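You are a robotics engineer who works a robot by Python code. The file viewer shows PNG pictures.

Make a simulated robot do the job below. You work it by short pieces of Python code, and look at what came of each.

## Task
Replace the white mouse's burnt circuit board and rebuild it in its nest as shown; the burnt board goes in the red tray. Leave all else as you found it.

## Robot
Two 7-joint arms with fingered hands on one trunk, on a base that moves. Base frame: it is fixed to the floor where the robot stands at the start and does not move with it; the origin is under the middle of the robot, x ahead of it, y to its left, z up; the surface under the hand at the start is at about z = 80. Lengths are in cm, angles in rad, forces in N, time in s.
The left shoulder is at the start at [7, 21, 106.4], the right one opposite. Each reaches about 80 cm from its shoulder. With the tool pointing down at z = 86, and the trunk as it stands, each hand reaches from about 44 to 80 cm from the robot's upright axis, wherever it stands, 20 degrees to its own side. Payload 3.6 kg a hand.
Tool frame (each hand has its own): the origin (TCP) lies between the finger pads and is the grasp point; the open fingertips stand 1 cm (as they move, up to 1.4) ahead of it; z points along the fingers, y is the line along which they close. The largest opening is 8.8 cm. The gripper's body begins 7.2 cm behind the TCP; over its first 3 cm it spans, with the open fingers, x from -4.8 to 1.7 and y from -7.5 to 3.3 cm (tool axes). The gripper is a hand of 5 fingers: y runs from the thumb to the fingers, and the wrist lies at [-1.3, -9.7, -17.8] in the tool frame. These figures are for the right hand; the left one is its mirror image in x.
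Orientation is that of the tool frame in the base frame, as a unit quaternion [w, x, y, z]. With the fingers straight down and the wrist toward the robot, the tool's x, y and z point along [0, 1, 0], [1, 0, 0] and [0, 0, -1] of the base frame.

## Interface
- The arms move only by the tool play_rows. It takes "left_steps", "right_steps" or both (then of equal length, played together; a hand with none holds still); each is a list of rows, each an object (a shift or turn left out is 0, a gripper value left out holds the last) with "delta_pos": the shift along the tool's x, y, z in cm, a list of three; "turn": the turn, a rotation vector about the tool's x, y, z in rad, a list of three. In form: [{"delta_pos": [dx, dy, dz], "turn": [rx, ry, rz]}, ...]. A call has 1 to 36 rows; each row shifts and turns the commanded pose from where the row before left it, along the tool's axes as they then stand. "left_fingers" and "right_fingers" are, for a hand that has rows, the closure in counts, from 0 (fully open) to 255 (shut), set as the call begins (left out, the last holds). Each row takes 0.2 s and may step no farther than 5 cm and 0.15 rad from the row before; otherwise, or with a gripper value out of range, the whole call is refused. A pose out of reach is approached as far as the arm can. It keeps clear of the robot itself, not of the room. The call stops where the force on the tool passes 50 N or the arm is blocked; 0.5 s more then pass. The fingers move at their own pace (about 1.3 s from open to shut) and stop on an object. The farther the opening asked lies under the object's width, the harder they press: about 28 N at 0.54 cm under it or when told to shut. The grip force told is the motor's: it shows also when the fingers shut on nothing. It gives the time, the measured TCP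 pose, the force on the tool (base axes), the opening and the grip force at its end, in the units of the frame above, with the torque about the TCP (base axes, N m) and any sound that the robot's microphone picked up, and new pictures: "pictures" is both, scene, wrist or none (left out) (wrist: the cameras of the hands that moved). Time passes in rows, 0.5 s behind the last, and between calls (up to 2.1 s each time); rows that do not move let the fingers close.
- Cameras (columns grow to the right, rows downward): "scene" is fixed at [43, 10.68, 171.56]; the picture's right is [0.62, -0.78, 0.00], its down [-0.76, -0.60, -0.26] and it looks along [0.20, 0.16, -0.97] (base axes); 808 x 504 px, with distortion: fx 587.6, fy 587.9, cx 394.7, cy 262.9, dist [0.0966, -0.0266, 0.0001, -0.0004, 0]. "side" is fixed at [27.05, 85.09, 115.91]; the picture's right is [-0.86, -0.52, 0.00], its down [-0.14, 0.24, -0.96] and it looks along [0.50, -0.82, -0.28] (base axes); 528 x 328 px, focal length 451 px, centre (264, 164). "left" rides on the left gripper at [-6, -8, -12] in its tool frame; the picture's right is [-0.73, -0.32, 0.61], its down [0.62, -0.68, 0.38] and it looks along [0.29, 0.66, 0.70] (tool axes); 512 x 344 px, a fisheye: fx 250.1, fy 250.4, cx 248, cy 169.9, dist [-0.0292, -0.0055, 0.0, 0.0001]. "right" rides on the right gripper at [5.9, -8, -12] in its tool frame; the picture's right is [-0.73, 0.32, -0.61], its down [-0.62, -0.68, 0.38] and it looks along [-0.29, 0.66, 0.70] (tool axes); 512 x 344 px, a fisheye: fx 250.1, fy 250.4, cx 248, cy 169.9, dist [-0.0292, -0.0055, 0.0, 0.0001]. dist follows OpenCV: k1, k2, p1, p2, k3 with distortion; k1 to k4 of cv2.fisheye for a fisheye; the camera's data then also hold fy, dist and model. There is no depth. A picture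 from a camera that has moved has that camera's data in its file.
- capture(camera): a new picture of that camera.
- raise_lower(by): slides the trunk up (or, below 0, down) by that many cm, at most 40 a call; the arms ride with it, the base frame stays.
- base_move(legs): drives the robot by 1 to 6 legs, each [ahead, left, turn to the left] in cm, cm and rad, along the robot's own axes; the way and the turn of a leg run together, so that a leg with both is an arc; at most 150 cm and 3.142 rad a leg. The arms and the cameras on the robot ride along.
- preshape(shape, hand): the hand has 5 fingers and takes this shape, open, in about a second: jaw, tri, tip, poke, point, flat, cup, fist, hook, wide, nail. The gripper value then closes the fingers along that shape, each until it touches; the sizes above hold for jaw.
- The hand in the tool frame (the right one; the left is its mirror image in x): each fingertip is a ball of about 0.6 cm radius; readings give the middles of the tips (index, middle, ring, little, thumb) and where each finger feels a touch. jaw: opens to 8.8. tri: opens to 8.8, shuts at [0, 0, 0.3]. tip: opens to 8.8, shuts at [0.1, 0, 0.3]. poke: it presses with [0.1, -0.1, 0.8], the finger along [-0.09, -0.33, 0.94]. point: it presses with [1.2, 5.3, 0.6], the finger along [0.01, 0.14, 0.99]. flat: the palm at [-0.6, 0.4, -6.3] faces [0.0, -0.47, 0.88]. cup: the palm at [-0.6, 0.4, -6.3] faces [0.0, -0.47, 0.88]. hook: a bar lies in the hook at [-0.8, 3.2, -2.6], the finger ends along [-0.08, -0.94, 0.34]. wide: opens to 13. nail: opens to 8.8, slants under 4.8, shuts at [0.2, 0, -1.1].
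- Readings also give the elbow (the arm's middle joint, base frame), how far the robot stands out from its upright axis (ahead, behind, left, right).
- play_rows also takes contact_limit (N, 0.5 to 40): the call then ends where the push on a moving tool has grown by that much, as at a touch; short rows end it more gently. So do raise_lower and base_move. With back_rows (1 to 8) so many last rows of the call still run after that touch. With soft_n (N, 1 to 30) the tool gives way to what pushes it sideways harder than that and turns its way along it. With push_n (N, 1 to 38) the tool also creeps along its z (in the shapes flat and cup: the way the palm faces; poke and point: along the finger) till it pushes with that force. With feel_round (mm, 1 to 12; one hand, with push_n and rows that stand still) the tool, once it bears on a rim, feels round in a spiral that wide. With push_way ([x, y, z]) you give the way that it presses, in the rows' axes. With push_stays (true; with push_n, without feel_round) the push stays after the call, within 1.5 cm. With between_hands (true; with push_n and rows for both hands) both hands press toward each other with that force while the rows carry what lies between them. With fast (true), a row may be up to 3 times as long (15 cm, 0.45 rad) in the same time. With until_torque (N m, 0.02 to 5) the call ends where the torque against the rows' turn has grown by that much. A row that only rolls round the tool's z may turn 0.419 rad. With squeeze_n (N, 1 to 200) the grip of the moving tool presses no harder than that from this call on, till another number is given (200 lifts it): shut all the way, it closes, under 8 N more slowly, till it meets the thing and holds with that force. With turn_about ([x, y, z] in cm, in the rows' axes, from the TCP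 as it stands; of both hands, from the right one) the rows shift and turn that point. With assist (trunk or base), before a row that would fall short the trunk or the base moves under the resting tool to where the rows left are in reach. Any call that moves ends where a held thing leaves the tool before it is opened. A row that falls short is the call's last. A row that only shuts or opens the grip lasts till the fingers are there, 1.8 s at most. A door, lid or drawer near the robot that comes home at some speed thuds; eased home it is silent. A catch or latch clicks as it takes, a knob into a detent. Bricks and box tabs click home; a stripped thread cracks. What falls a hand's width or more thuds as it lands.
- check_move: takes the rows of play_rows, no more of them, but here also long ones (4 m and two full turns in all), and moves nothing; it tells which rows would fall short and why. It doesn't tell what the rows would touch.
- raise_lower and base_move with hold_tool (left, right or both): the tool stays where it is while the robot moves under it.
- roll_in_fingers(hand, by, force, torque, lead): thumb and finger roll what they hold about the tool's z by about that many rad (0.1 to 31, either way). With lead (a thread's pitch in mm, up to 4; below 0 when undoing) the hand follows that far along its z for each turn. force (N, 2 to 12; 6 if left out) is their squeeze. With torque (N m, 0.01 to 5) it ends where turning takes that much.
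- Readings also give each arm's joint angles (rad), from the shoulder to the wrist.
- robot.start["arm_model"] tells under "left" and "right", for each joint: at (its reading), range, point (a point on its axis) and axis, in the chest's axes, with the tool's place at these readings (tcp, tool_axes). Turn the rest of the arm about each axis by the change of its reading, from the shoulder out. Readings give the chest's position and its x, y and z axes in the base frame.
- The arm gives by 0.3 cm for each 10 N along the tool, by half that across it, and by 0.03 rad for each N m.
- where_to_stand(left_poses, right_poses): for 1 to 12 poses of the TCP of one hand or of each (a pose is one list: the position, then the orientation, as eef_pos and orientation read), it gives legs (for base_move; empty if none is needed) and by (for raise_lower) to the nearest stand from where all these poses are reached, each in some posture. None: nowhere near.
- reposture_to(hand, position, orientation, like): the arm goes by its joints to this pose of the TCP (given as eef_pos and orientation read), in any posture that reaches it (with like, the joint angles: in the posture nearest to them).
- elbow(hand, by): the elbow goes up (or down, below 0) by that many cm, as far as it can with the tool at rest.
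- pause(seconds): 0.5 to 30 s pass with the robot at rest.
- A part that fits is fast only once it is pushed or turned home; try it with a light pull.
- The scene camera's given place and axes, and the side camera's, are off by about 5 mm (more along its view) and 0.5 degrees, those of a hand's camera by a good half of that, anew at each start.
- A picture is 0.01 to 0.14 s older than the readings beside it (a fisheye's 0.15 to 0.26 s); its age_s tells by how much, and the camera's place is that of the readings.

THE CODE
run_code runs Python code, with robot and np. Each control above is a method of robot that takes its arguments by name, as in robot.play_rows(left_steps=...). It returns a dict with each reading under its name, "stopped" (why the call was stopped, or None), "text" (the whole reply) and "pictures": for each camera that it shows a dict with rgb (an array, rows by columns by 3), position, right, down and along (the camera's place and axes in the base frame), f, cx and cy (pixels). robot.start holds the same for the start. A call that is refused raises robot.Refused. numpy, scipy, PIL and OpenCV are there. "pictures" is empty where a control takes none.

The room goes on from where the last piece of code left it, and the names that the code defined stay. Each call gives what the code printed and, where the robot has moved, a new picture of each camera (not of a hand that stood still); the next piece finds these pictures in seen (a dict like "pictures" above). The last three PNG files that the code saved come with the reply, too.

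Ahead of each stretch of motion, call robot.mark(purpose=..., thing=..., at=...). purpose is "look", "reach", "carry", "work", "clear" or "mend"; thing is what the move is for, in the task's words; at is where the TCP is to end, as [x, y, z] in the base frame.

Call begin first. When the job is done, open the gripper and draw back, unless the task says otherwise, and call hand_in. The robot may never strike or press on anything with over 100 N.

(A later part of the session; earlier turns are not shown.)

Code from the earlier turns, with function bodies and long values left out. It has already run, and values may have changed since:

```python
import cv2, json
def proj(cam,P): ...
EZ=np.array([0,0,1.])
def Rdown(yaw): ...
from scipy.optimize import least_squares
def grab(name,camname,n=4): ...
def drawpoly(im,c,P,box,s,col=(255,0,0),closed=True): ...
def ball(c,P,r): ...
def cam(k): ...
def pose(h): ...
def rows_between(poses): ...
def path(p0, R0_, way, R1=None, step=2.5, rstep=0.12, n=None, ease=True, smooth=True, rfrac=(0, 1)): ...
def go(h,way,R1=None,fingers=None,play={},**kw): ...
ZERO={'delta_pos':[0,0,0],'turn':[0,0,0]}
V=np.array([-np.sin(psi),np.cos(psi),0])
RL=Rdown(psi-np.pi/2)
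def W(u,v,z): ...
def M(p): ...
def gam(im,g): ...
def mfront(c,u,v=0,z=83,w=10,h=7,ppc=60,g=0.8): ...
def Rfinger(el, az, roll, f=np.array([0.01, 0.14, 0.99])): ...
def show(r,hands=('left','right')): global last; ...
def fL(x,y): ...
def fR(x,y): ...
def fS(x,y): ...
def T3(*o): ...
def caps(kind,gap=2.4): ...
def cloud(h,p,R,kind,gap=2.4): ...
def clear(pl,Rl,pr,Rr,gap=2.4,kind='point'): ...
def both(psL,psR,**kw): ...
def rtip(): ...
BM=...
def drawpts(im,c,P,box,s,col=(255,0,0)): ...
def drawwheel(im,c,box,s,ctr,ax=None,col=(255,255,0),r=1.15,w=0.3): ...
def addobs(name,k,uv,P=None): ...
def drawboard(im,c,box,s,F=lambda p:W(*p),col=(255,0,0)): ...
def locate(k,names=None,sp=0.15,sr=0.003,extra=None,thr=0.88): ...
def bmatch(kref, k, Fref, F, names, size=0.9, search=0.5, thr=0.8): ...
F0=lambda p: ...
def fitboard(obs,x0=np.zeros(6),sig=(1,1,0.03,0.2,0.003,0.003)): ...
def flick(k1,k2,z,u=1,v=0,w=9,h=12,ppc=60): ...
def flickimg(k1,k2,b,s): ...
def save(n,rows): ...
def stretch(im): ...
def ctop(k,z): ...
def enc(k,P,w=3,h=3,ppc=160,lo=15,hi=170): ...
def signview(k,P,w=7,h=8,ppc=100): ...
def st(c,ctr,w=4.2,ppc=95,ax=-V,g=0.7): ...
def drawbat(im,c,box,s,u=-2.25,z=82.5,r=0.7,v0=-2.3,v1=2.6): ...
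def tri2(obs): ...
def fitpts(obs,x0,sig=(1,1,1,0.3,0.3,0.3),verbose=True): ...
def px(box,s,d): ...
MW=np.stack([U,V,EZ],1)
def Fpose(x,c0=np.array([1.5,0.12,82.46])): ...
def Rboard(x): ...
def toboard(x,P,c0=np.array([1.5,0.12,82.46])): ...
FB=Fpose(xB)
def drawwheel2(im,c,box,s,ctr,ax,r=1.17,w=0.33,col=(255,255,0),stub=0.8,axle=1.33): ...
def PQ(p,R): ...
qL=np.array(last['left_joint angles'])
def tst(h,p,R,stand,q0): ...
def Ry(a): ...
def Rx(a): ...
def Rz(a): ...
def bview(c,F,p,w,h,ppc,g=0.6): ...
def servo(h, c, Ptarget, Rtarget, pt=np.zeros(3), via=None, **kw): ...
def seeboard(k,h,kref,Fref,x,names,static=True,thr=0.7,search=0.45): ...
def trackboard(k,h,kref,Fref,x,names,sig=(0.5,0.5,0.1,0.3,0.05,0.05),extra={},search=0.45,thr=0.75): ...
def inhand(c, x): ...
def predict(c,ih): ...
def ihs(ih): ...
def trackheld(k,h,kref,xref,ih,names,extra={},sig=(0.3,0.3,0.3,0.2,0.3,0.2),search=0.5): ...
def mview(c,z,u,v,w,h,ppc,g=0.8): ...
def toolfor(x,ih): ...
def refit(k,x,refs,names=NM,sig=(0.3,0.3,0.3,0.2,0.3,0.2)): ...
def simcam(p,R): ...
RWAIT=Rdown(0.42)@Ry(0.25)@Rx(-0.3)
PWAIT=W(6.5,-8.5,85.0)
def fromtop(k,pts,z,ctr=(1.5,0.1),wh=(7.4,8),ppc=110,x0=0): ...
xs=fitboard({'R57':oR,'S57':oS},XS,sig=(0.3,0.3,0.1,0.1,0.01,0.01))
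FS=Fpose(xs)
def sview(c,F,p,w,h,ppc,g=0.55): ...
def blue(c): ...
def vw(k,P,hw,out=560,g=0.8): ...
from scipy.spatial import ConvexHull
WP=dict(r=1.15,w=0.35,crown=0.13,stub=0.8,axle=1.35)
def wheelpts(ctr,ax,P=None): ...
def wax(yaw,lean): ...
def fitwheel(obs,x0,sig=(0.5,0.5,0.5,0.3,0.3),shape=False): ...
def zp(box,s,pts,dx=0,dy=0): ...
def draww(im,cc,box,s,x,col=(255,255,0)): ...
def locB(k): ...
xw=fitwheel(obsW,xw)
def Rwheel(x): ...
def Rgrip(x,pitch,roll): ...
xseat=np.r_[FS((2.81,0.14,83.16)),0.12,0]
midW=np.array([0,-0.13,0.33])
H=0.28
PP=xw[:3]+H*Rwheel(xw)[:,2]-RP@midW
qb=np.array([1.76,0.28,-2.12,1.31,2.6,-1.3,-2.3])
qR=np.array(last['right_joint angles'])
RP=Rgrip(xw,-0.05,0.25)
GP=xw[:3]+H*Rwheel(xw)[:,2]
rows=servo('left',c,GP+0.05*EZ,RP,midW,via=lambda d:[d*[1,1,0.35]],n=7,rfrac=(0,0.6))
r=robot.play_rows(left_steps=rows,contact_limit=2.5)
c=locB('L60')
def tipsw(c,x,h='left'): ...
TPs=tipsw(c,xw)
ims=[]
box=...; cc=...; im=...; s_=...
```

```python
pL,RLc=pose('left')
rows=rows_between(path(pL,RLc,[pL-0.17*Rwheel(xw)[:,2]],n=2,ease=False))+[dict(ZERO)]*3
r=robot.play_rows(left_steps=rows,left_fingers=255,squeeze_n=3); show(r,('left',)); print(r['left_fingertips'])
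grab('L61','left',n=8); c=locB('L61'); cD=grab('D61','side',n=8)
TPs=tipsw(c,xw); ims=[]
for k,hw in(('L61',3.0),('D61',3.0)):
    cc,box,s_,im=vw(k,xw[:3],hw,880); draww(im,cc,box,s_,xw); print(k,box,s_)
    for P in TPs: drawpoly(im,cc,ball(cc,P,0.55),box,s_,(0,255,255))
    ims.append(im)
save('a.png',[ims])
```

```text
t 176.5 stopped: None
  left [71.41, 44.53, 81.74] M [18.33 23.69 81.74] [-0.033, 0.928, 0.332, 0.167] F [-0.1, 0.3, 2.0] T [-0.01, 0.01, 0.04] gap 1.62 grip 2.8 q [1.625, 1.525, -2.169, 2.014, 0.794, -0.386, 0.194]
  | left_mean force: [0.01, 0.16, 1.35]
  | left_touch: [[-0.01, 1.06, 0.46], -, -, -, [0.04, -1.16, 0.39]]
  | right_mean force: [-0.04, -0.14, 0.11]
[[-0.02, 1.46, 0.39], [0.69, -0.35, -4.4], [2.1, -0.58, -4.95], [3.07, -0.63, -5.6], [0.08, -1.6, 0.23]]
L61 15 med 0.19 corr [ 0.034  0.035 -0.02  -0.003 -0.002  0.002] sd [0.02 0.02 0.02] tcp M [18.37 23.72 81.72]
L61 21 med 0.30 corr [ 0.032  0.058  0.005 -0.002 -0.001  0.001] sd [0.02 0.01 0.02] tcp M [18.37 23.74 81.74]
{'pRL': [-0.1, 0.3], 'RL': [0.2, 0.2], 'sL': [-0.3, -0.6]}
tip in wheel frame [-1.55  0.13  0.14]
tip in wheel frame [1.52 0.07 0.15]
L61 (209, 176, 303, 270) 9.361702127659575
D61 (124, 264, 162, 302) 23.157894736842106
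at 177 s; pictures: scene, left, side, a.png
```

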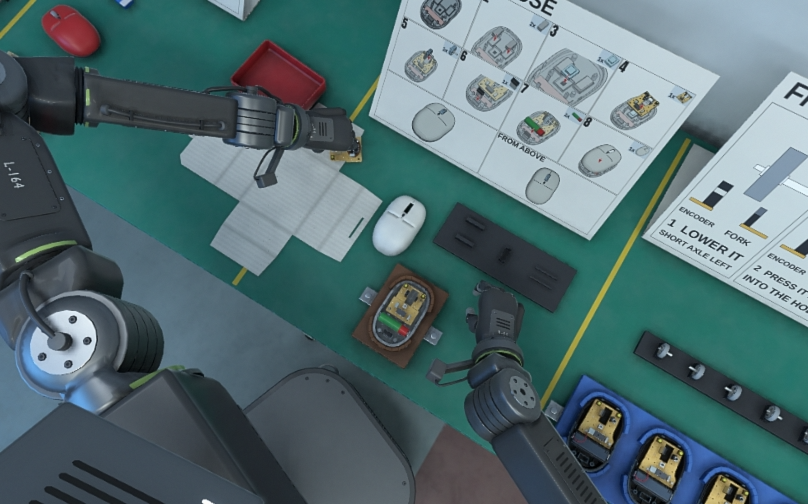

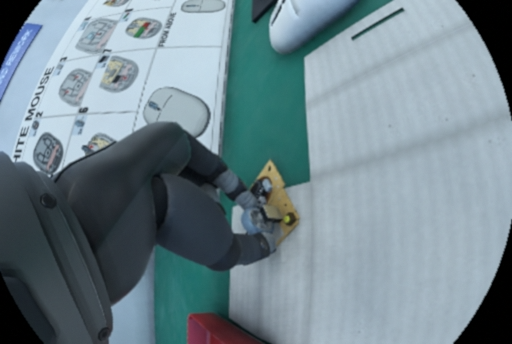

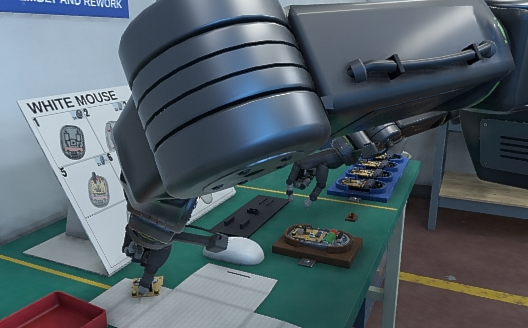

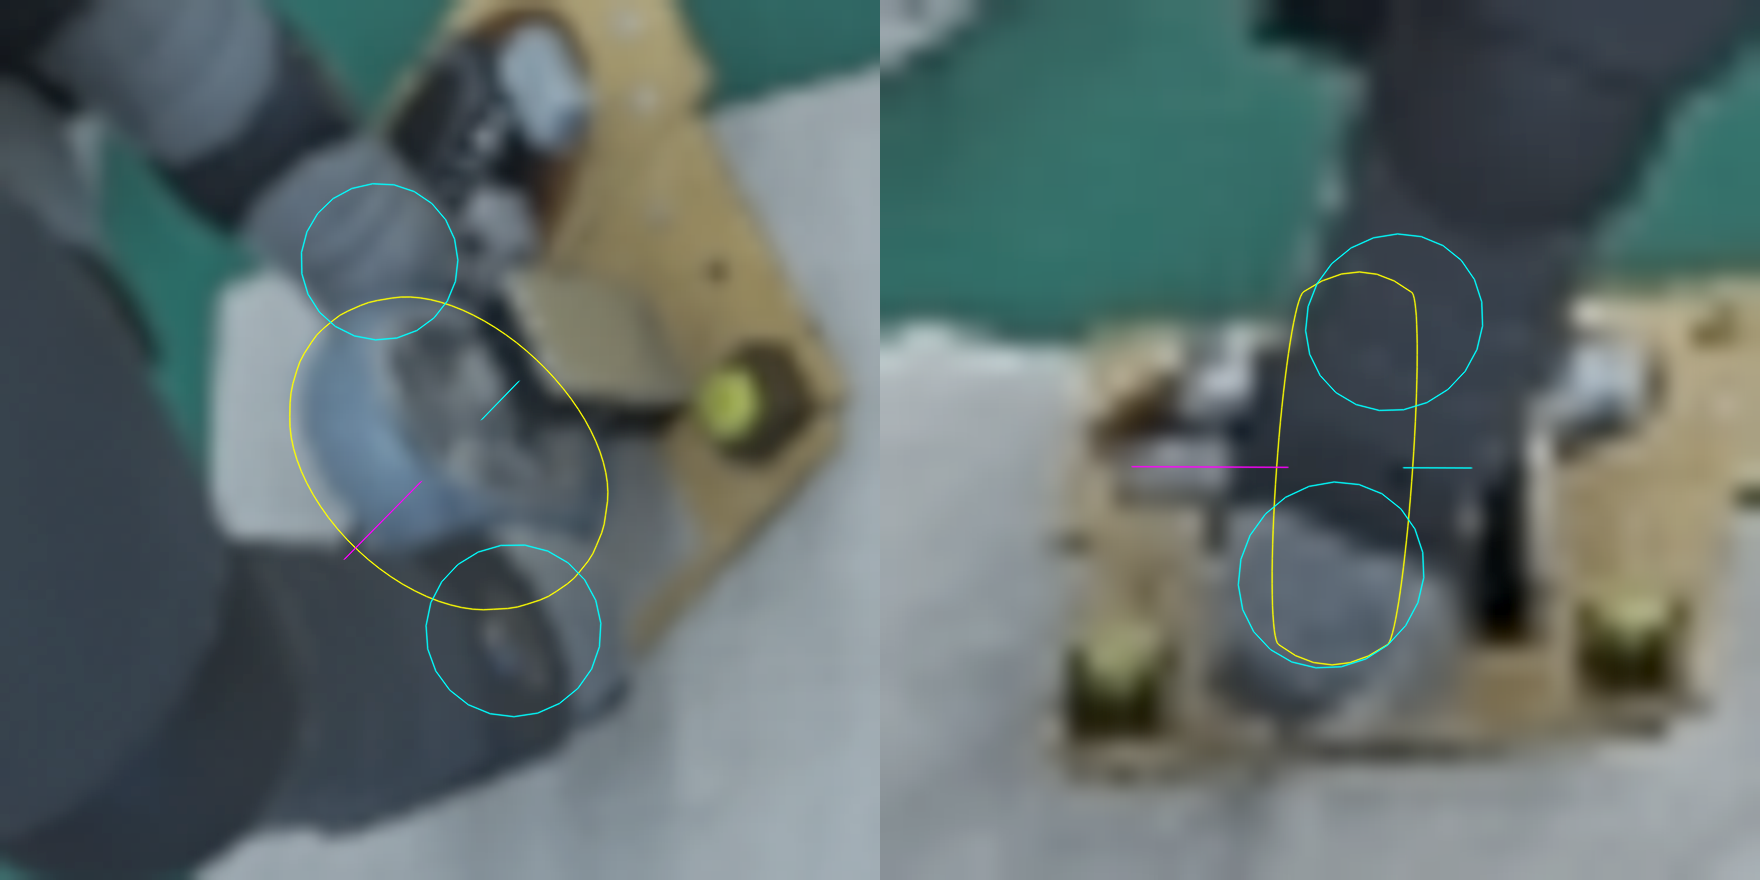

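```python
pL,RLc=pose('left'); ey=Rwheel(xw)[:,1]
robot.mark(purpose='carry',thing='wheel',at=[float(a) for a in xseat[:3]+0.6*EZ])
r=go('left',[pL+1.0*EZ-0.08*ey,pL+2.6*EZ-0.08*ey],n=5); print(r['left_fingertips'])
c61=cam('L61')
grab('L62','left',n=8); c=locate('L62'); cD=grab('D62','side',n=8); grab('S62','scene',n=6)
xw2=xw.copy(); xw2[:3]+=c['tcp']-c61['tcp']+0.07*ey
TPs=tipsw(c,xw2); ims=[];ims2=[]
for k,hw in(('L62',2.4),('D62',2.4),('S62',2.4)):
    cc,box,s_,im=vw(k,xw2[:3],hw,600); ims2.append(im.copy()); draww(im,cc,box,s_,xw2); print(k,box,s_)
    for P in TPs: drawpoly(im,cc,ball(cc,P,0.55),box,s_,(0,255,255))
    ims.append(im)
save('a.png',[ims,ims2])
```

```text
t 177.9 stopped: None
  left [71.56, 44.62, 84.33] M [18.49 23.76 84.33] [-0.033, 0.928, 0.333, 0.167] F [0.1, 1.2, -0.7] T [0.0, -0.01, 0.0] gap 1.6 grip 3.1 q [1.669, 1.569, -2.122, 2.051, 0.946, -0.456, 0.049]
  | left_touch: [[-0.08, 1.14, 0.52], -, -, -, [0.08, -1.2, 0.39]]
[[-0.02, 1.46, 0.39], [0.69, -0.35, -4.4], [2.1, -0.6, -5.09], [3.07, -0.63, -5.6], [-0.02, -1.76, 0.35]]
L62 16 med 0.15 corr [ 0.063  0.072 -0.143 -0.001 -0.001 -0.   ] sd [0.02 0.01 0.03] tcp M [18.56 23.82 84.19]
tip in wheel frame [-1.55  0.06  0.13]
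tip in wheel frame [1.67 0.07 0.01]
L62 (219, 185, 295, 261) 7.894736842105263
D62 (126, 253, 156, 283) 20.0
S62 (322, 123, 350, 151) 21.428571428571427
at 178 s; pictures: scene, left, side, a.png
```

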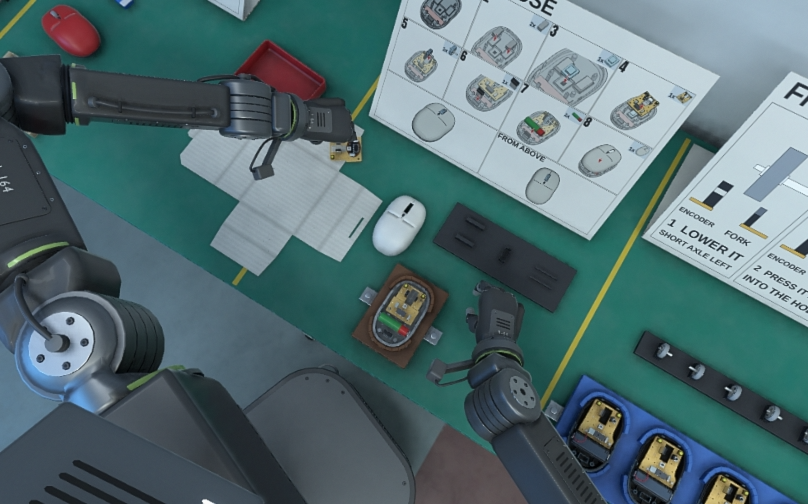

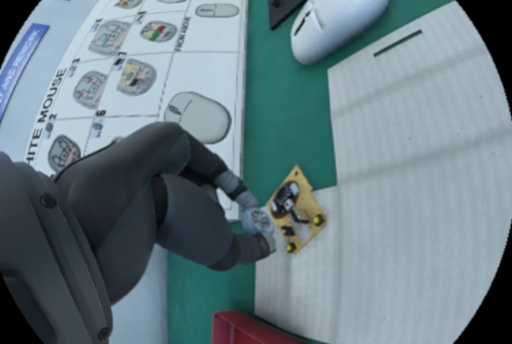

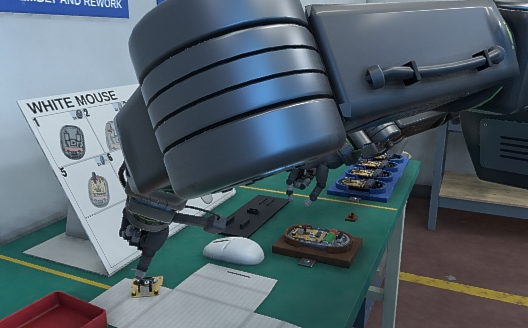

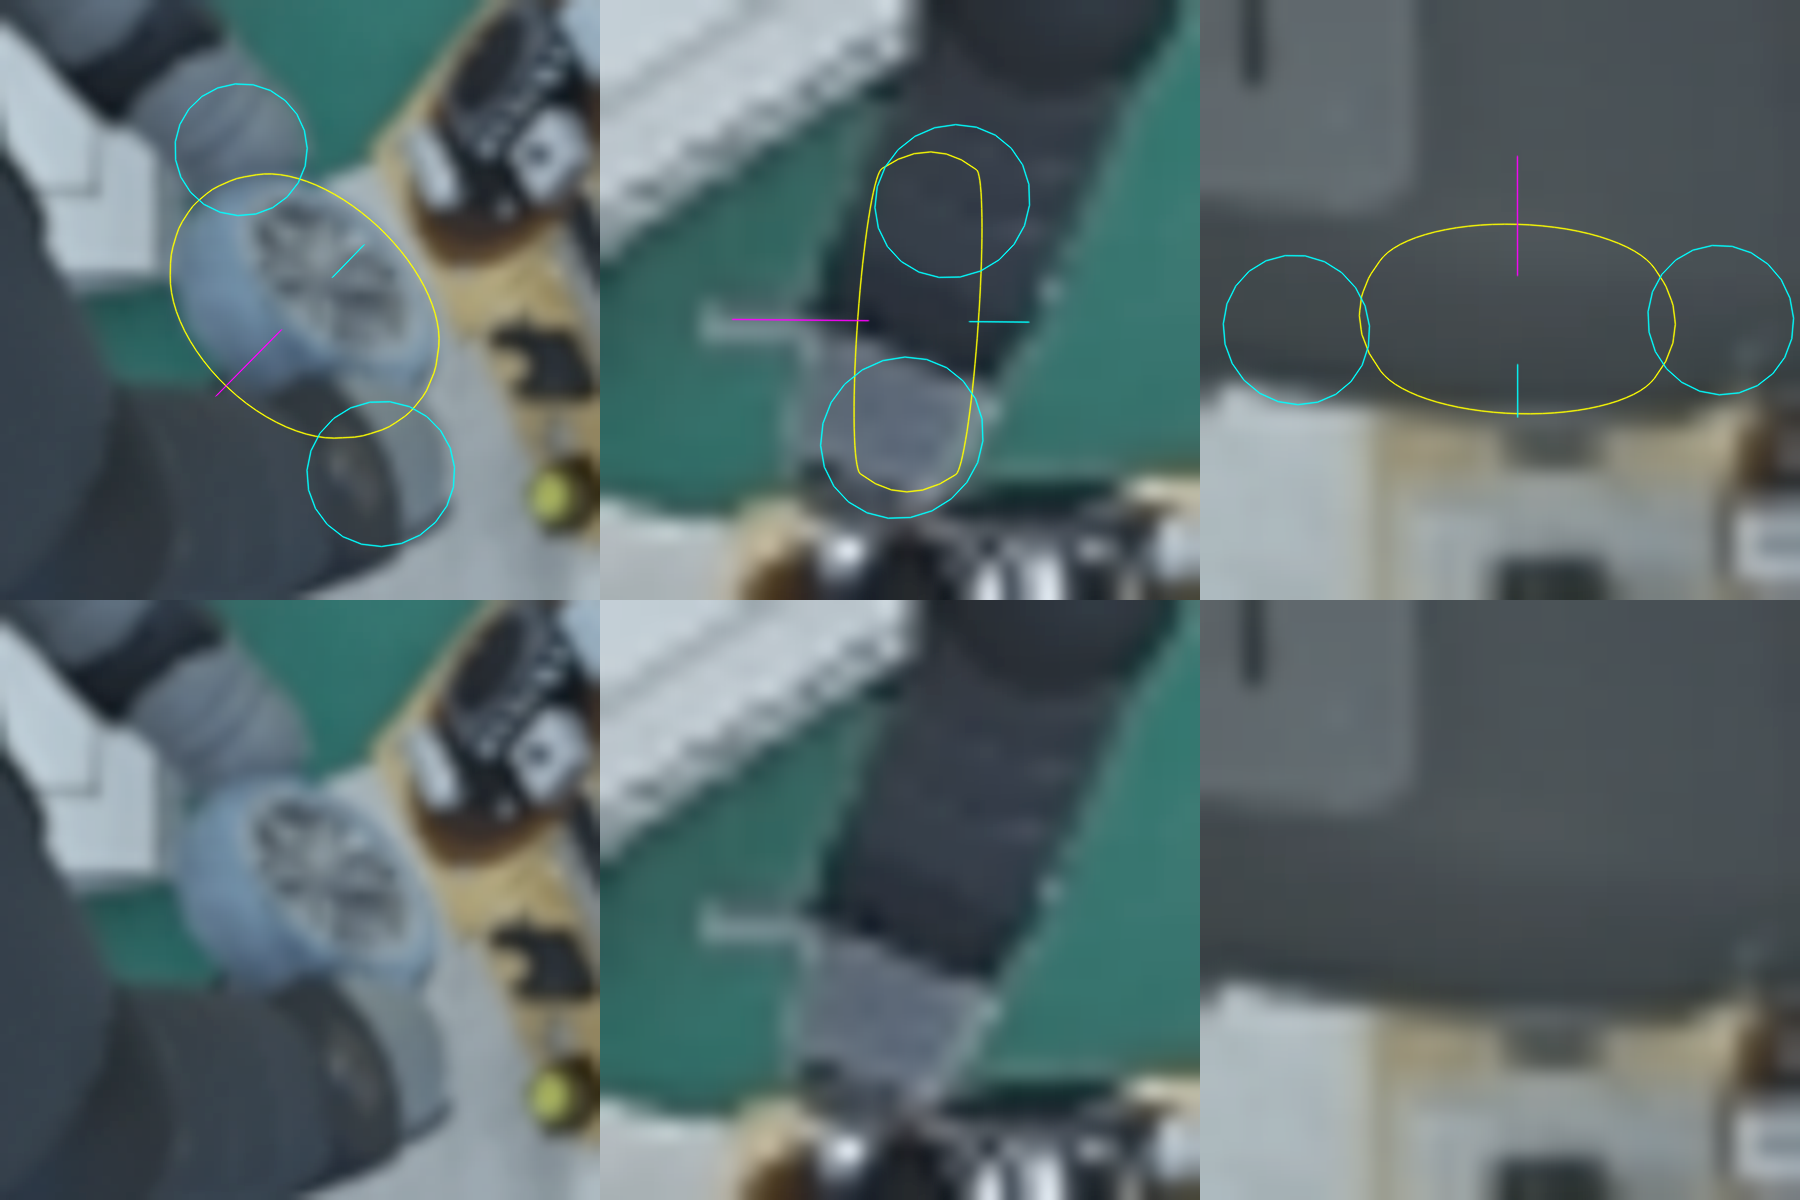

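```python
def w_inhand(c,x): return c['Rt'].T@(x[:3]-c['tcp']), c['Rt'].T@wax(x[3],x[4])
def w_predict(c,iw):
    a=c['Rt']@iw[1]; yaw=np.arctan2(-a[0],a[1]); return np.r_[c['tcp']+c['Rt']@iw[0],yaw,np.arcsin(a[2])]
def w_tool(ctr,ax,iw,pitch=-0.15):
    # tool pose that puts the wheel at ctr with axis ax, the pinch line pitched about the axle
    at=iw[1]; yt=np.array([0,1.,0]); yt=yt-at*(yt@at); yt/=np.linalg.norm(yt); A=np.stack([at,yt,np.cross(at,yt)],1)
    ex=np.cross(ax,EZ); ex/=np.linalg.norm(ex); ez=np.cross(ex,ax); yw=-ex*np.cos(pitch)-ez*np.sin(pitch); B=np.stack([ax,yw,np.cross(ax,yw)],1)
    R=B@A.T; return ctr-R@iw[0],R
iw=w_inhand(c,xw2); print(iw)
LOW=FS((2.81,-0.2,83.16))
p1,R1=w_tool(LOW+2.1*EZ,V,iw); print(M(p1),(MW.T@R1).round(2))
p0,R0=c['tcp'],c['Rt']
ps=path(p0,R0,[p0+[-1,-2,2.6],p1+[2.0,3,2.0],p1],R1,n=19)
rows=rows_between(ps); print(max(np.linalg.norm(x['turn']) for x in rows))
r=robot.check_move(left_steps=rows); print(r['text'][:300])
if r['text'].startswith('every row'):
    r=robot.play_rows(left_steps=rows); show(r); print(r['left_fingertips'])
    grab('L63','left',n=8); c=locate('L63'); grab('D63','side',n=6); grab('R63','right',n=8); locate('R63')
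    xw3=w_predict(c,iw); print(M(xw3[:3]).round(2),xw3[3:].round(3)); ims=[];ims2=[]
    for k,hw in(('L63',2.4),('R63',2.4),('D63',2.4)):
        cc,box,s_,im=vw(k,xw3[:3],hw,600); ims2.append(im.copy()); draww(im,cc,box,s_,xw3); print(k,box,s_); ims.append(im)
    save('a.png',[ims,ims2])
```

```text
(array([ 0.02764754, -0.09243981,  0.45775687]), array([-9.68790269e-01,  6.58584157e-04, -2.47880982e-01]))
[ 2.68832598e+00 -1.64795613e-02  8.57000250e+01] [[ 0.04 -0.99 -0.14]
 [-0.97  0.   -0.25]
 [ 0.25  0.15 -0.96]]
0.14807232118648958
every row is in reach
left fingertips at the last pose, as now bent (base frame): [[57.2, 18.8, 85.6], [59.6, 19.6, 90.1], [60.2, 18.5, 91.1], [60.4, 17.7, 91.8], [60.4, 19.2, 85.2]]
t 182.9 stopped: None
  left [58.72, 18.95, 85.94] M [ 2.67 -0.19 85.94] [0.136, 0.747, -0.649, 0.043] F [-0.4, 1.0, -0.1] T [0.01, 0.01, 0.01] gap 1.6 grip 2.3 q [1.538, 0.716, -1.892, 1.724, 2.356, -1.297, -2.11]
  right [63.36, 11.11, 85.26] M [ 6.33 -8.53 85.26] [-0.023, 0.551, 0.812, 0.189] F [0.2, -0.1, 0.6] T [-0.01, 0.01, 0.0] gap 2.0 grip 0.0 q [1.098, 0.654, -1.569, 2.108, -2.793, 0.82, -1.862]
  | left_touch: [[-0.11, 1.07, 0.45], -, -, -, [-0.04, -1.18, 0.39]]
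[[-0.02, 1.46, 0.39], [0.69, -0.35, -4.4], [2.16, -0.5, -5.08], [3.07, -0.63, -5.6], [-0.02, -1.76, 0.35]]
L63 4 med 0.22 corr [-0.108 -0.048 -0.049 -0.     0.     0.002] sd [0.04 0.02 0.05] tcp M [ 2.55 -0.23 85.89]
R63 17 med 0.09 corr [ 0.038  0.103 -0.13  -0.001  0.    -0.003] sd [0.01 0.01 0.03] tcp M [ 6.32 -8.49 85.26]
[ 2.58 -0.36 85.44] [0.124 0.004]
L63 (219, 185, 295, 261) 7.894736842105263
R63 (59, 112, 139, 192) 7.5
D63 (290, 203, 316, 229) 23.076923076923077
at 183 s; pictures: scene, left, side, a.png
```

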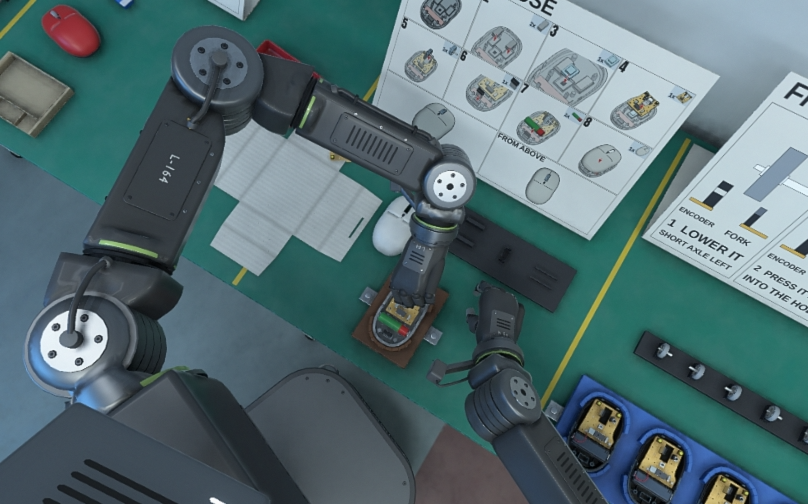

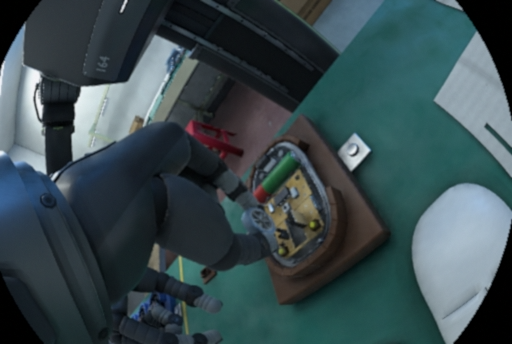

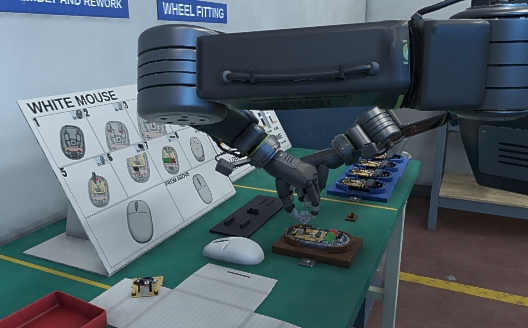

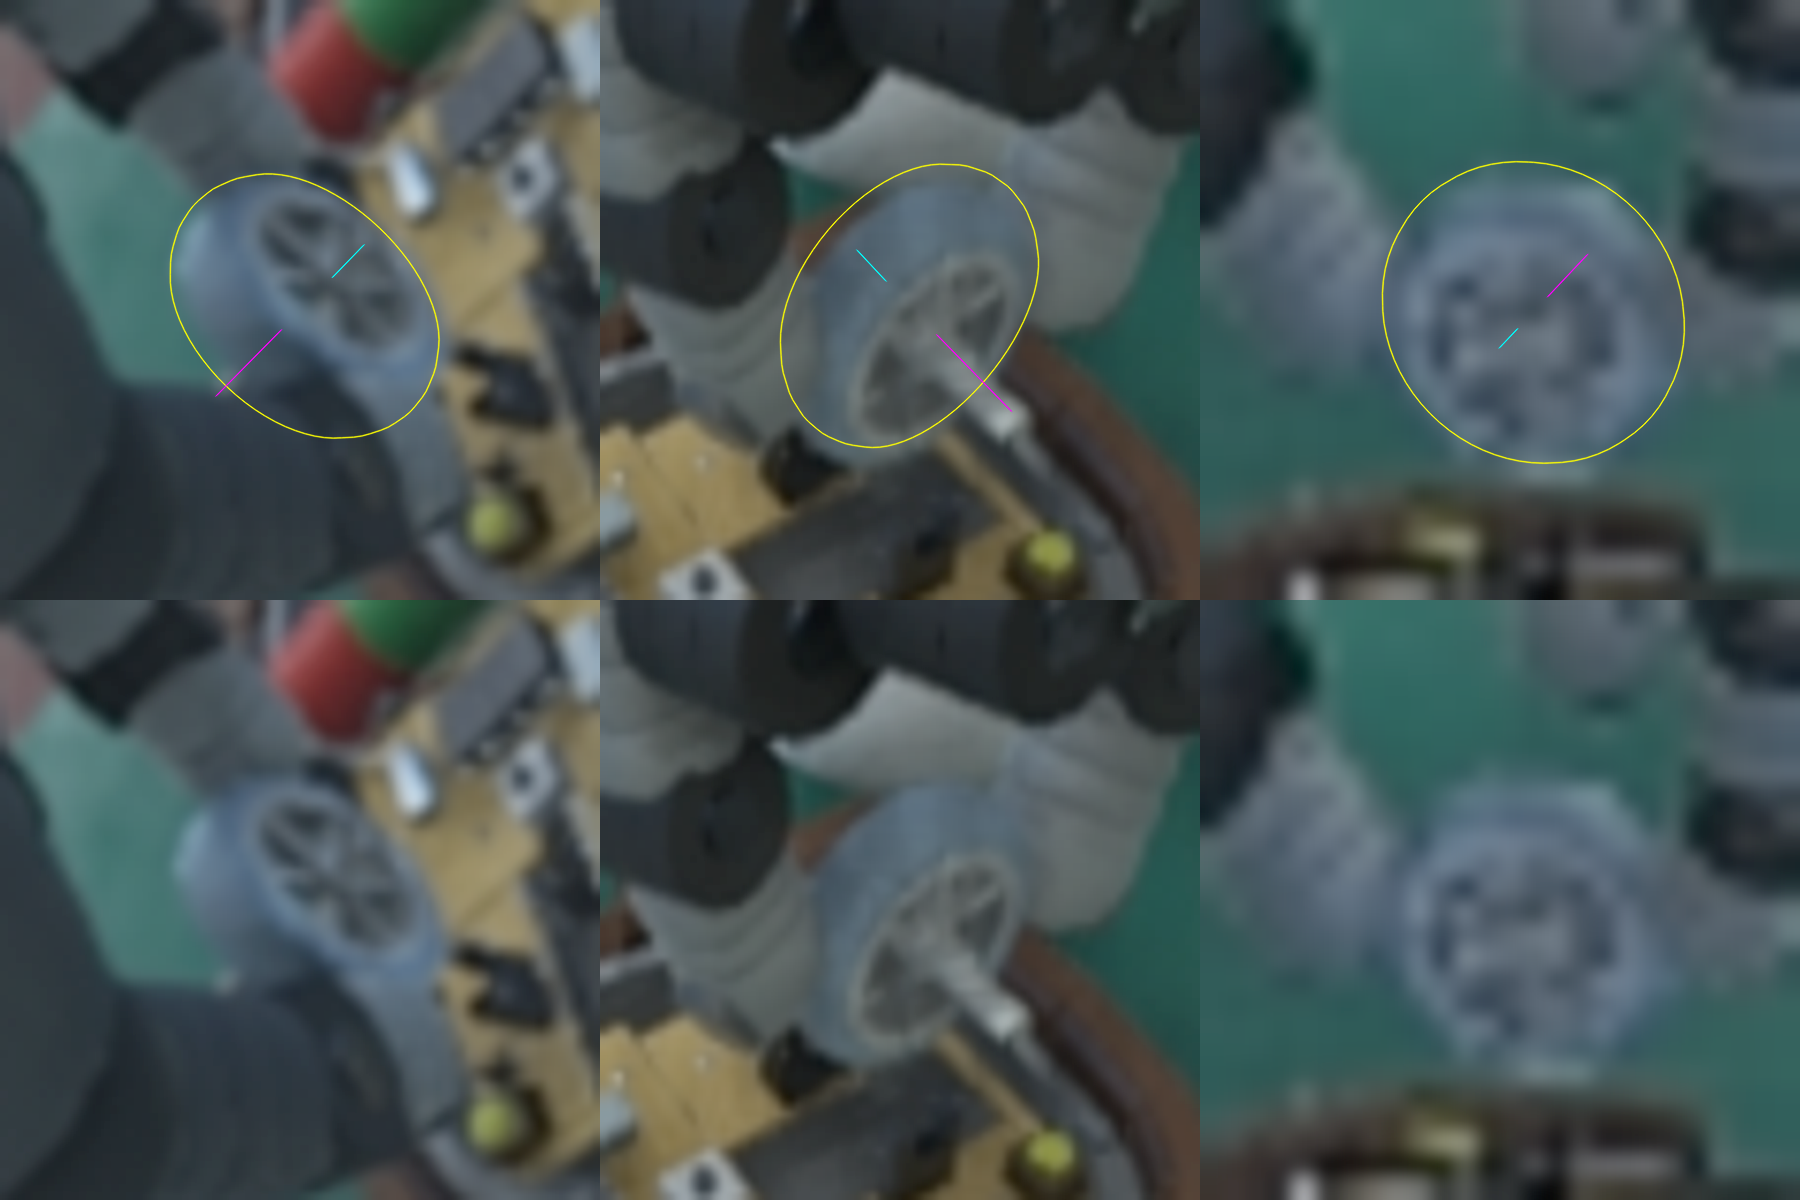

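```python
def locS(k,kref,names,Fref=None,verbose=True,thr=0.6):
    locate(k); o=bmatch(kref,k,Fref or FS,FS,names,thr=thr,size=0.9,search=0.35)
    c=locate(k,extra=[(FS(BM[n]),uv) for n,uv in o.items()]*2)
    if verbose: print({n:(proj(c,FS(BM[n]))[0]-uv).round(1).tolist() for n,uv in o.items()})
    return c
c=locS('L63','L60',['bL','pRL','RL','sL','dpi','bR','RR'],Fref=FB) if False else locS('L63','R57',['pRL','RL','sL','RR','sR','bL','bR','dpi'])
locS('R63','R57',['bR','pRL','RL','sL','RR','sR','dpi','pFR'])
def bluen(rgb):
    a=rgb.astype(np.float32)+2; return (a[...,2]-a[...,0])/(a.sum(-1))*3
RING=dict(r=0.9,w=0.31)
def ringpts(k,x,side,span=0.16,thr=0.05,skip=None):
    cc=cam(k); Bn=bluen(cc['rgb']); ax=wax(x[3],x[4]); a=np.cross(ax,EZ);a/=np.linalg.norm(a);b_=np.cross(a,ax); out=[]
    rr=np.linspace(RING['r']-span,RING['r']+span,33)
    for t in np.linspace(0,2*np.pi,36,endpoint=False):
        d=np.cos(t)*a+np.sin(t)*b_; P=x[:3]+side*RING['w']*ax+rr[:,None]*d; uv=proj(cc,P).astype(np.float32)
        pr=cv2.remap(Bn,uv[None,:,0],uv[None,:,1],cv2.INTER_CUBIC)[0]; g=np.convolve(np.gradient(pr),np.ones(7)/7,'same'); i=g[3:-3].argmax()+3
        if 4<i<28 and pr[min(32,i+9)]-pr[max(0,i-9)]>thr: out.append(uv[i])
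    return np.array(out)
def ringpoly(x,side,r=None):
    ax=wax(x[3],x[4]); a=np.cross(ax,EZ);a/=np.linalg.norm(a);b_=np.cross(a,ax);t=np.linspace(0,2*np.pi,72,endpoint=False)[:,None]
    return x[:3]+side*RING['w']*ax+(r or RING['r'])*(np.cos(t)*a+np.sin(t)*b_)
def fitw2(obs,x0,sig=(0.5,0.5,0.5,0.3,0.3),free=False):
    x0=np.array(x0,float)
    def res(x):
        out=[]; ax=wax(x[3],x[4]); rr=x[5] if free else None; al=x[6] if free else WP['axle']
        for k,o in obs.items():
            cc=cam(k)
            for nm,side in(('ringL',1),('ringR',-1)):
                if nm in o and len(o[nm]):
                    Hh=ConvexHull(proj(cc,ringpoly(x,side,rr))).equations; out+=list((np.array(o[nm])@Hh[:,:2].T+Hh[:,2]).max(1)/0.5)
            if 'sil' in o:
                Hh=ConvexHull(proj(cc,wheelpts(x[:3],ax))).equations; out+=list((np.array(o['sil'])@Hh[:,:2].T+Hh[:,2]).max(1)/0.6)
            if 'axle' in o: out+=list((proj(cc,x[:3]-al*ax)[0]-o['axle'])/0.25)
            if 'stub' in o: out+=list((proj(cc,x[:3]+WP['stub']*ax)[0]-o['stub'])/0.5)
        out+=list((x[:5]-x0)/sig)
        if free: out+=[(x[5]-RING['r'])/0.1,(x[6]-WP['axle'])/0.04]
        return np.array(out)
    s=least_squares(res,np.r_[x0,RING['r'],WP['axle']] if free else x0,loss='soft_l1',x_scale=0.1); cov=np.linalg.inv(s.jac.T@s.jac)
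    print('wheel b',toboard(xs,s.x[:3]).round(3),'yaw %.3f lean %.3f'%(s.x[3]-0.12-xs[3],s.x[4]),s.x[5:].round(3),'sd',np.sqrt(np.diag(cov)).round(3),'rms',np.sqrt(np.mean(s.fun**2)).round(2)); return s.x
def showw(keys,x,obs={},hw=2.0,out=600,name='a.png',ctr=None):
    ims=[];ims2=[]
    for k in keys:
        cc,box,s_,im=vw(k,x[:3] if ctr is None else ctr,hw,out,1.0); im=im.astype(float); lo,hi=np.percentile(im,[0.5,99]); im=np.ascontiguousarray((np.clip((im-lo)/(hi-lo),0,1)**0.8*255).astype(np.uint8))
        ims2.append(im.copy()); draww(im,cc,box,s_,x); side=1 if (cc['position']-x[:3])@V>0 else -1; drawpoly(im,cc,ringpoly(x,side),box,s_,(255,128,0))
        t=np.linspace(0,2*np.pi,20); drawpoly(im,cc,[FS((2.81+0.14*np.cos(a),0.68,83.16+0.14*np.sin(a))) for a in t],box,s_,(0,255,0))
        for nm in('ringL','ringR','sil'):
            for p in obs.get(k,{}).get(nm,[]): cv2.circle(im,tuple(int(v) for v in (np.array(p)+0.5-box[:2])*s_),2,(255,0,0),-1)
        ims.append(im); print(k,box,round(s_,3))
    save(name,[ims,ims2])
x=xw3.copy(); x[2]-=0.12
ax63=zp((59,112),7.5,(1607,425),dx=1200-600+600-0) if False else zp((59,112),7.5,(408,423))
for it in range(4):
    obs={'R63':dict(ringR=ringpts('R63',x,-1),axle=ax63),'L63':dict(ringL=ringpts('L63',x,1))}
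    xf=fitw2(obs,x,free=True); x=xf[:5]; RING['r']=xf[5]
print({k:{n:len(v) for n,v in o.items()} for k,o in obs.items()})
showw(['L63','R63','D63'],x,obs)
```

```text
L63 4 med 0.22 corr [-0.108 -0.048 -0.049 -0.     0.     0.002] sd [0.04 0.02 0.05] tcp M [ 2.55 -0.23 85.89]
L63 12 med 0.33 corr [-0.061 -0.045 -0.049 -0.     0.003  0.004] sd [0.02 0.02 0.02] tcp M [ 2.6  -0.23 85.89]
{'pRL': [-0.4, 0.1], 'RL': [0.2, -0.1], 'sL': [-0.7, 0.6], 'bL': [0.3, -0.1]}
R63 17 med 0.09 corr [ 0.038  0.103 -0.13  -0.001  0.    -0.003] sd [0.01 0.01 0.03] tcp M [ 6.32 -8.49 85.26]
R63 33 med 0.09 corr [ 0.043  0.094 -0.121 -0.     0.001 -0.003] sd [0.01 0.01 0.02] tcp M [ 6.33 -8.5  85.26]
{'bR': [0.2, -0.1], 'pRL': [-0.0, 0.0], 'RL': [-0.0, 0.0], 'sL': [-0.0, 0.0], 'RR': [0.2, 0.3], 'sR': [0.2, -0.2], 'dpi': [-0.1, 0.0], 'pFR': [-0.1, 0.0]}
wheel b [ 2.626 -0.464 85.333] yaw 0.046 lean 0.001 [0.891 1.259] sd [0.012 0.02  0.012 0.014 0.02  0.009 0.021] rms 0.93
wheel b [ 2.609 -0.478 85.318] yaw 0.070 lean -0.013 [0.894 1.249] sd [0.01  0.016 0.01  0.012 0.015 0.008 0.027] rms 0.77
wheel b [ 2.609 -0.473 85.321] yaw 0.070 lean -0.006 [0.887 1.249] sd [0.01  0.017 0.01  0.011 0.016 0.008 0.025] rms 0.78
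wheel b [ 2.612 -0.471 85.324] yaw 0.064 lean -0.008 [0.885 1.254] sd [0.01  0.016 0.01  0.012 0.015 0.008 0.024] rms 0.8
{'R63': {'ringR': 27, 'axle': 2}, 'L63': {'ringL': 25}}
L63 (226, 191, 288, 253) 9.677
R63 (66, 122, 132, 188) 9.091
D63 (293, 205, 315, 227) 27.273
at 183 s; pictures: a.png
```

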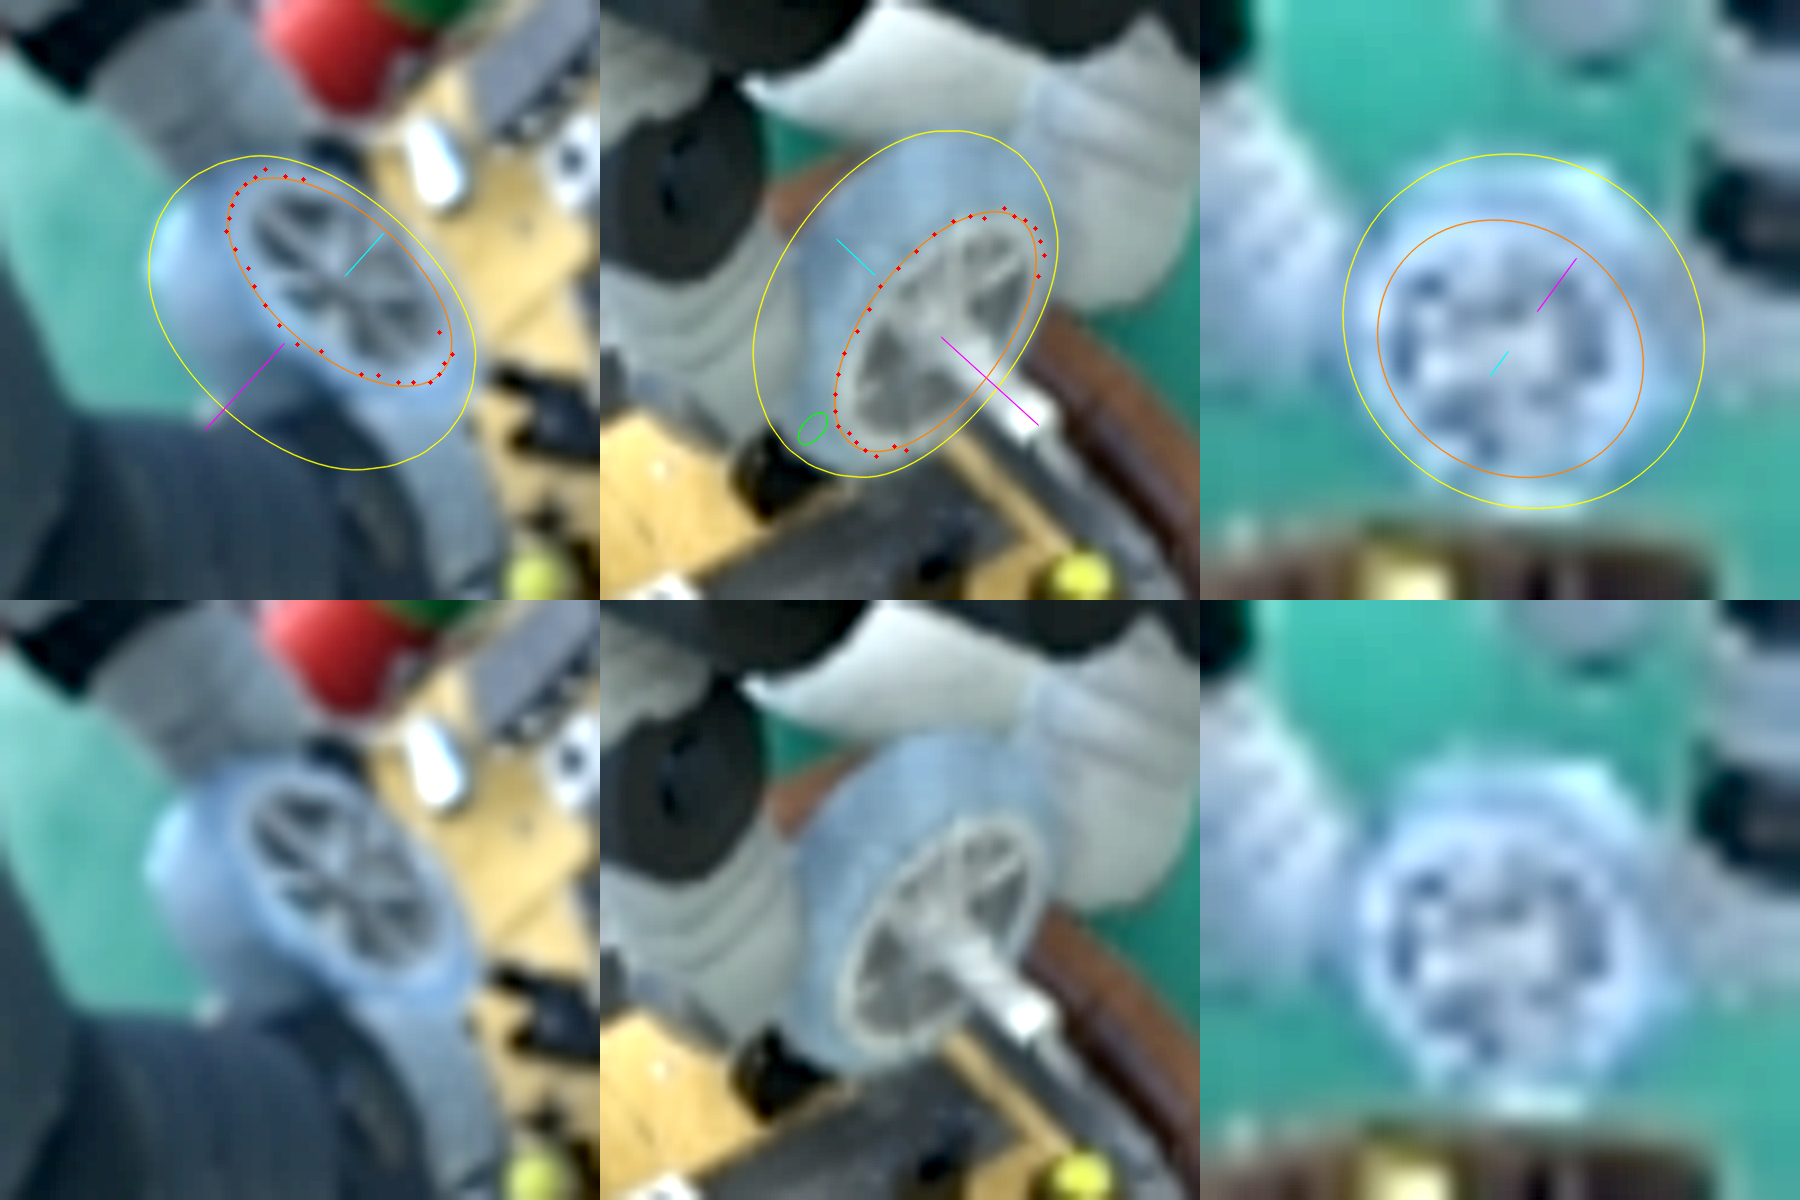

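```python
xw3=x.copy(); c=cam('L63'); iw=w_inhand(c,xw3); print(iw); tipsw(c,xw3); WP['axle']=1.24
VB=Rboard(xs)@V
p1,R1=w_tool(FS((2.81,-0.2,83.16+0.68)),VB,iw,pitch=-0.15)
p0,R0=c['tcp'],c['Rt']; d=p1-p0; print(M(p1)-M(p0))
rows=rows_between(path(p0,R0,[p0+d*[1,1,0.25],p1],R1,n=6,rfrac=(0,0.55)))
r=robot.play_rows(left_steps=rows,contact_limit=2.5); show(r,('left',))
def axleend(k,x):
    cc=cam(k); uv=proj(cc,x[:3]-WP['axle']*wax(x[3],x[4]))[0]; g=cv2.GaussianBlur(cc['rgb'].astype(np.float32).min(-1),(0,0),1.0)
    yy,xx=np.mgrid[-4:4.01:0.2,-4:4.01:0.2]; m=cv2.remap(g,(uv[0]+xx).astype(np.float32),(uv[1]+yy).astype(np.float32),cv2.INTER_CUBIC); j,i=np.unravel_index(m.argmax(),m.shape); return uv+[xx[j,i],yy[j,i]]
def measure(n,iw,useaxle=True):
    kl,kr='L%d'%n,'R%d'%n
    grab(kl,'left',n=8); grab(kr,'right',n=8); grab('D%d'%n,'side',n=6)
    c=locS(kl,'L63',['pRL','RL','sL','FL','bL'],verbose=True); locS(kr,'R57',['bR','RL','RR','sR','pFR'],verbose=False)
    x=w_predict(c,iw); x0=x.copy(); print('pred b',toboard(xs,x[:3]).round(3),'yaw %.3f lean %.3f'%(x[3]-0.12-xs[3],x[4]))
    import io,contextlib
    for it in range(4):
        obs={kr:dict(ringR=ringpts(kr,x,-1)),kl:dict(ringL=ringpts(kl,x,1))}
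        if useaxle: obs[kr]['axle']=axleend(kr,x)
        if it<3:
            with contextlib.redirect_stdout(io.StringIO()): x=fitw2(obs,x)
        else: x=fitw2(obs,x)
    ax=wax(x[3],x[4]); print('stub tip b',toboard(xs,x[:3]+WP['stub']*ax).round(2),'axle at fork',toboard(xs,x[:3]-0.56*ax).round(2))
    showw([kl,kr,'D%d'%n],x,obs); return c,x,obs
c,xw4,obs=measure(64,iw)
```

```text
(array([ 0.04463985, -0.00314213,  0.6060669 ]), array([-0.97219883,  0.05565733, -0.22744603]))
tip in wheel frame [-1.41  0.19  0.41]
tip in wheel frame [ 1.78  0.02 -0.03]
[ 0.20786178  0.25741253 -1.48469354]
t 184.6 stopped: None
  left [58.78, 19.47, 84.4] M [ 2.79  0.32 84.4 ] [0.137, 0.725, -0.674, 0.036] F [1.7, 0.1, 1.0] T [0.0, 0.03, 0.01] gap 1.6 grip 3.6 q [1.55, 0.675, -1.957, 1.676, 2.37, -1.316, -2.206]
  | left_touch: [[-0.14, 1.11, 0.37], -, -, -, [0.05, -1.16, 0.37]]
L64 4 med 0.13 corr [ 0.031 -0.031 -0.055 -0.    -0.     0.001] sd [0.03 0.02 0.04] tcp M [ 2.82  0.28 84.35]
L64 14 med 0.31 corr [ 0.048 -0.038 -0.035  0.    -0.     0.   ] sd [0.02 0.02 0.02] tcp M [ 2.83  0.28 84.37]
{'pRL': [0.2, -0.1], 'RL': [-0.2, -0.2], 'sL': [0.1, 0.4], 'FL': [0.1, 0.4], 'bL': [-0.2, -0.3]}
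R64 18 med 0.09 corr [ 0.033  0.099 -0.096 -0.002  0.001 -0.003] sd [0.01 0.01 0.03] tcp M [ 6.32 -8.49 85.3 ]
R64 28 med 0.10 corr [ 0.035  0.095 -0.082 -0.002  0.002 -0.003] sd [0.01 0.01 0.02] tcp M [ 6.32 -8.5  85.31]
pred b [2.831e+00 4.700e-02 8.380e+01] yaw -0.007 lean -0.004
wheel b [2.8640e+00 5.7000e-02 8.3787e+01] yaw 0.000 lean -0.011 [] sd [0.01  0.011 0.01  0.012 0.013] rms 0.9
stub tip b [ 2.86  0.83 83.78] axle at fork [ 2.86 -0.5  83.79]
L64 (227, 191, 289, 253) 9.677
R64 (65, 137, 125, 197) 10.0
D64 (290, 214, 312, 236) 27.273
at 185 s; pictures: scene, left, side, a.png
```

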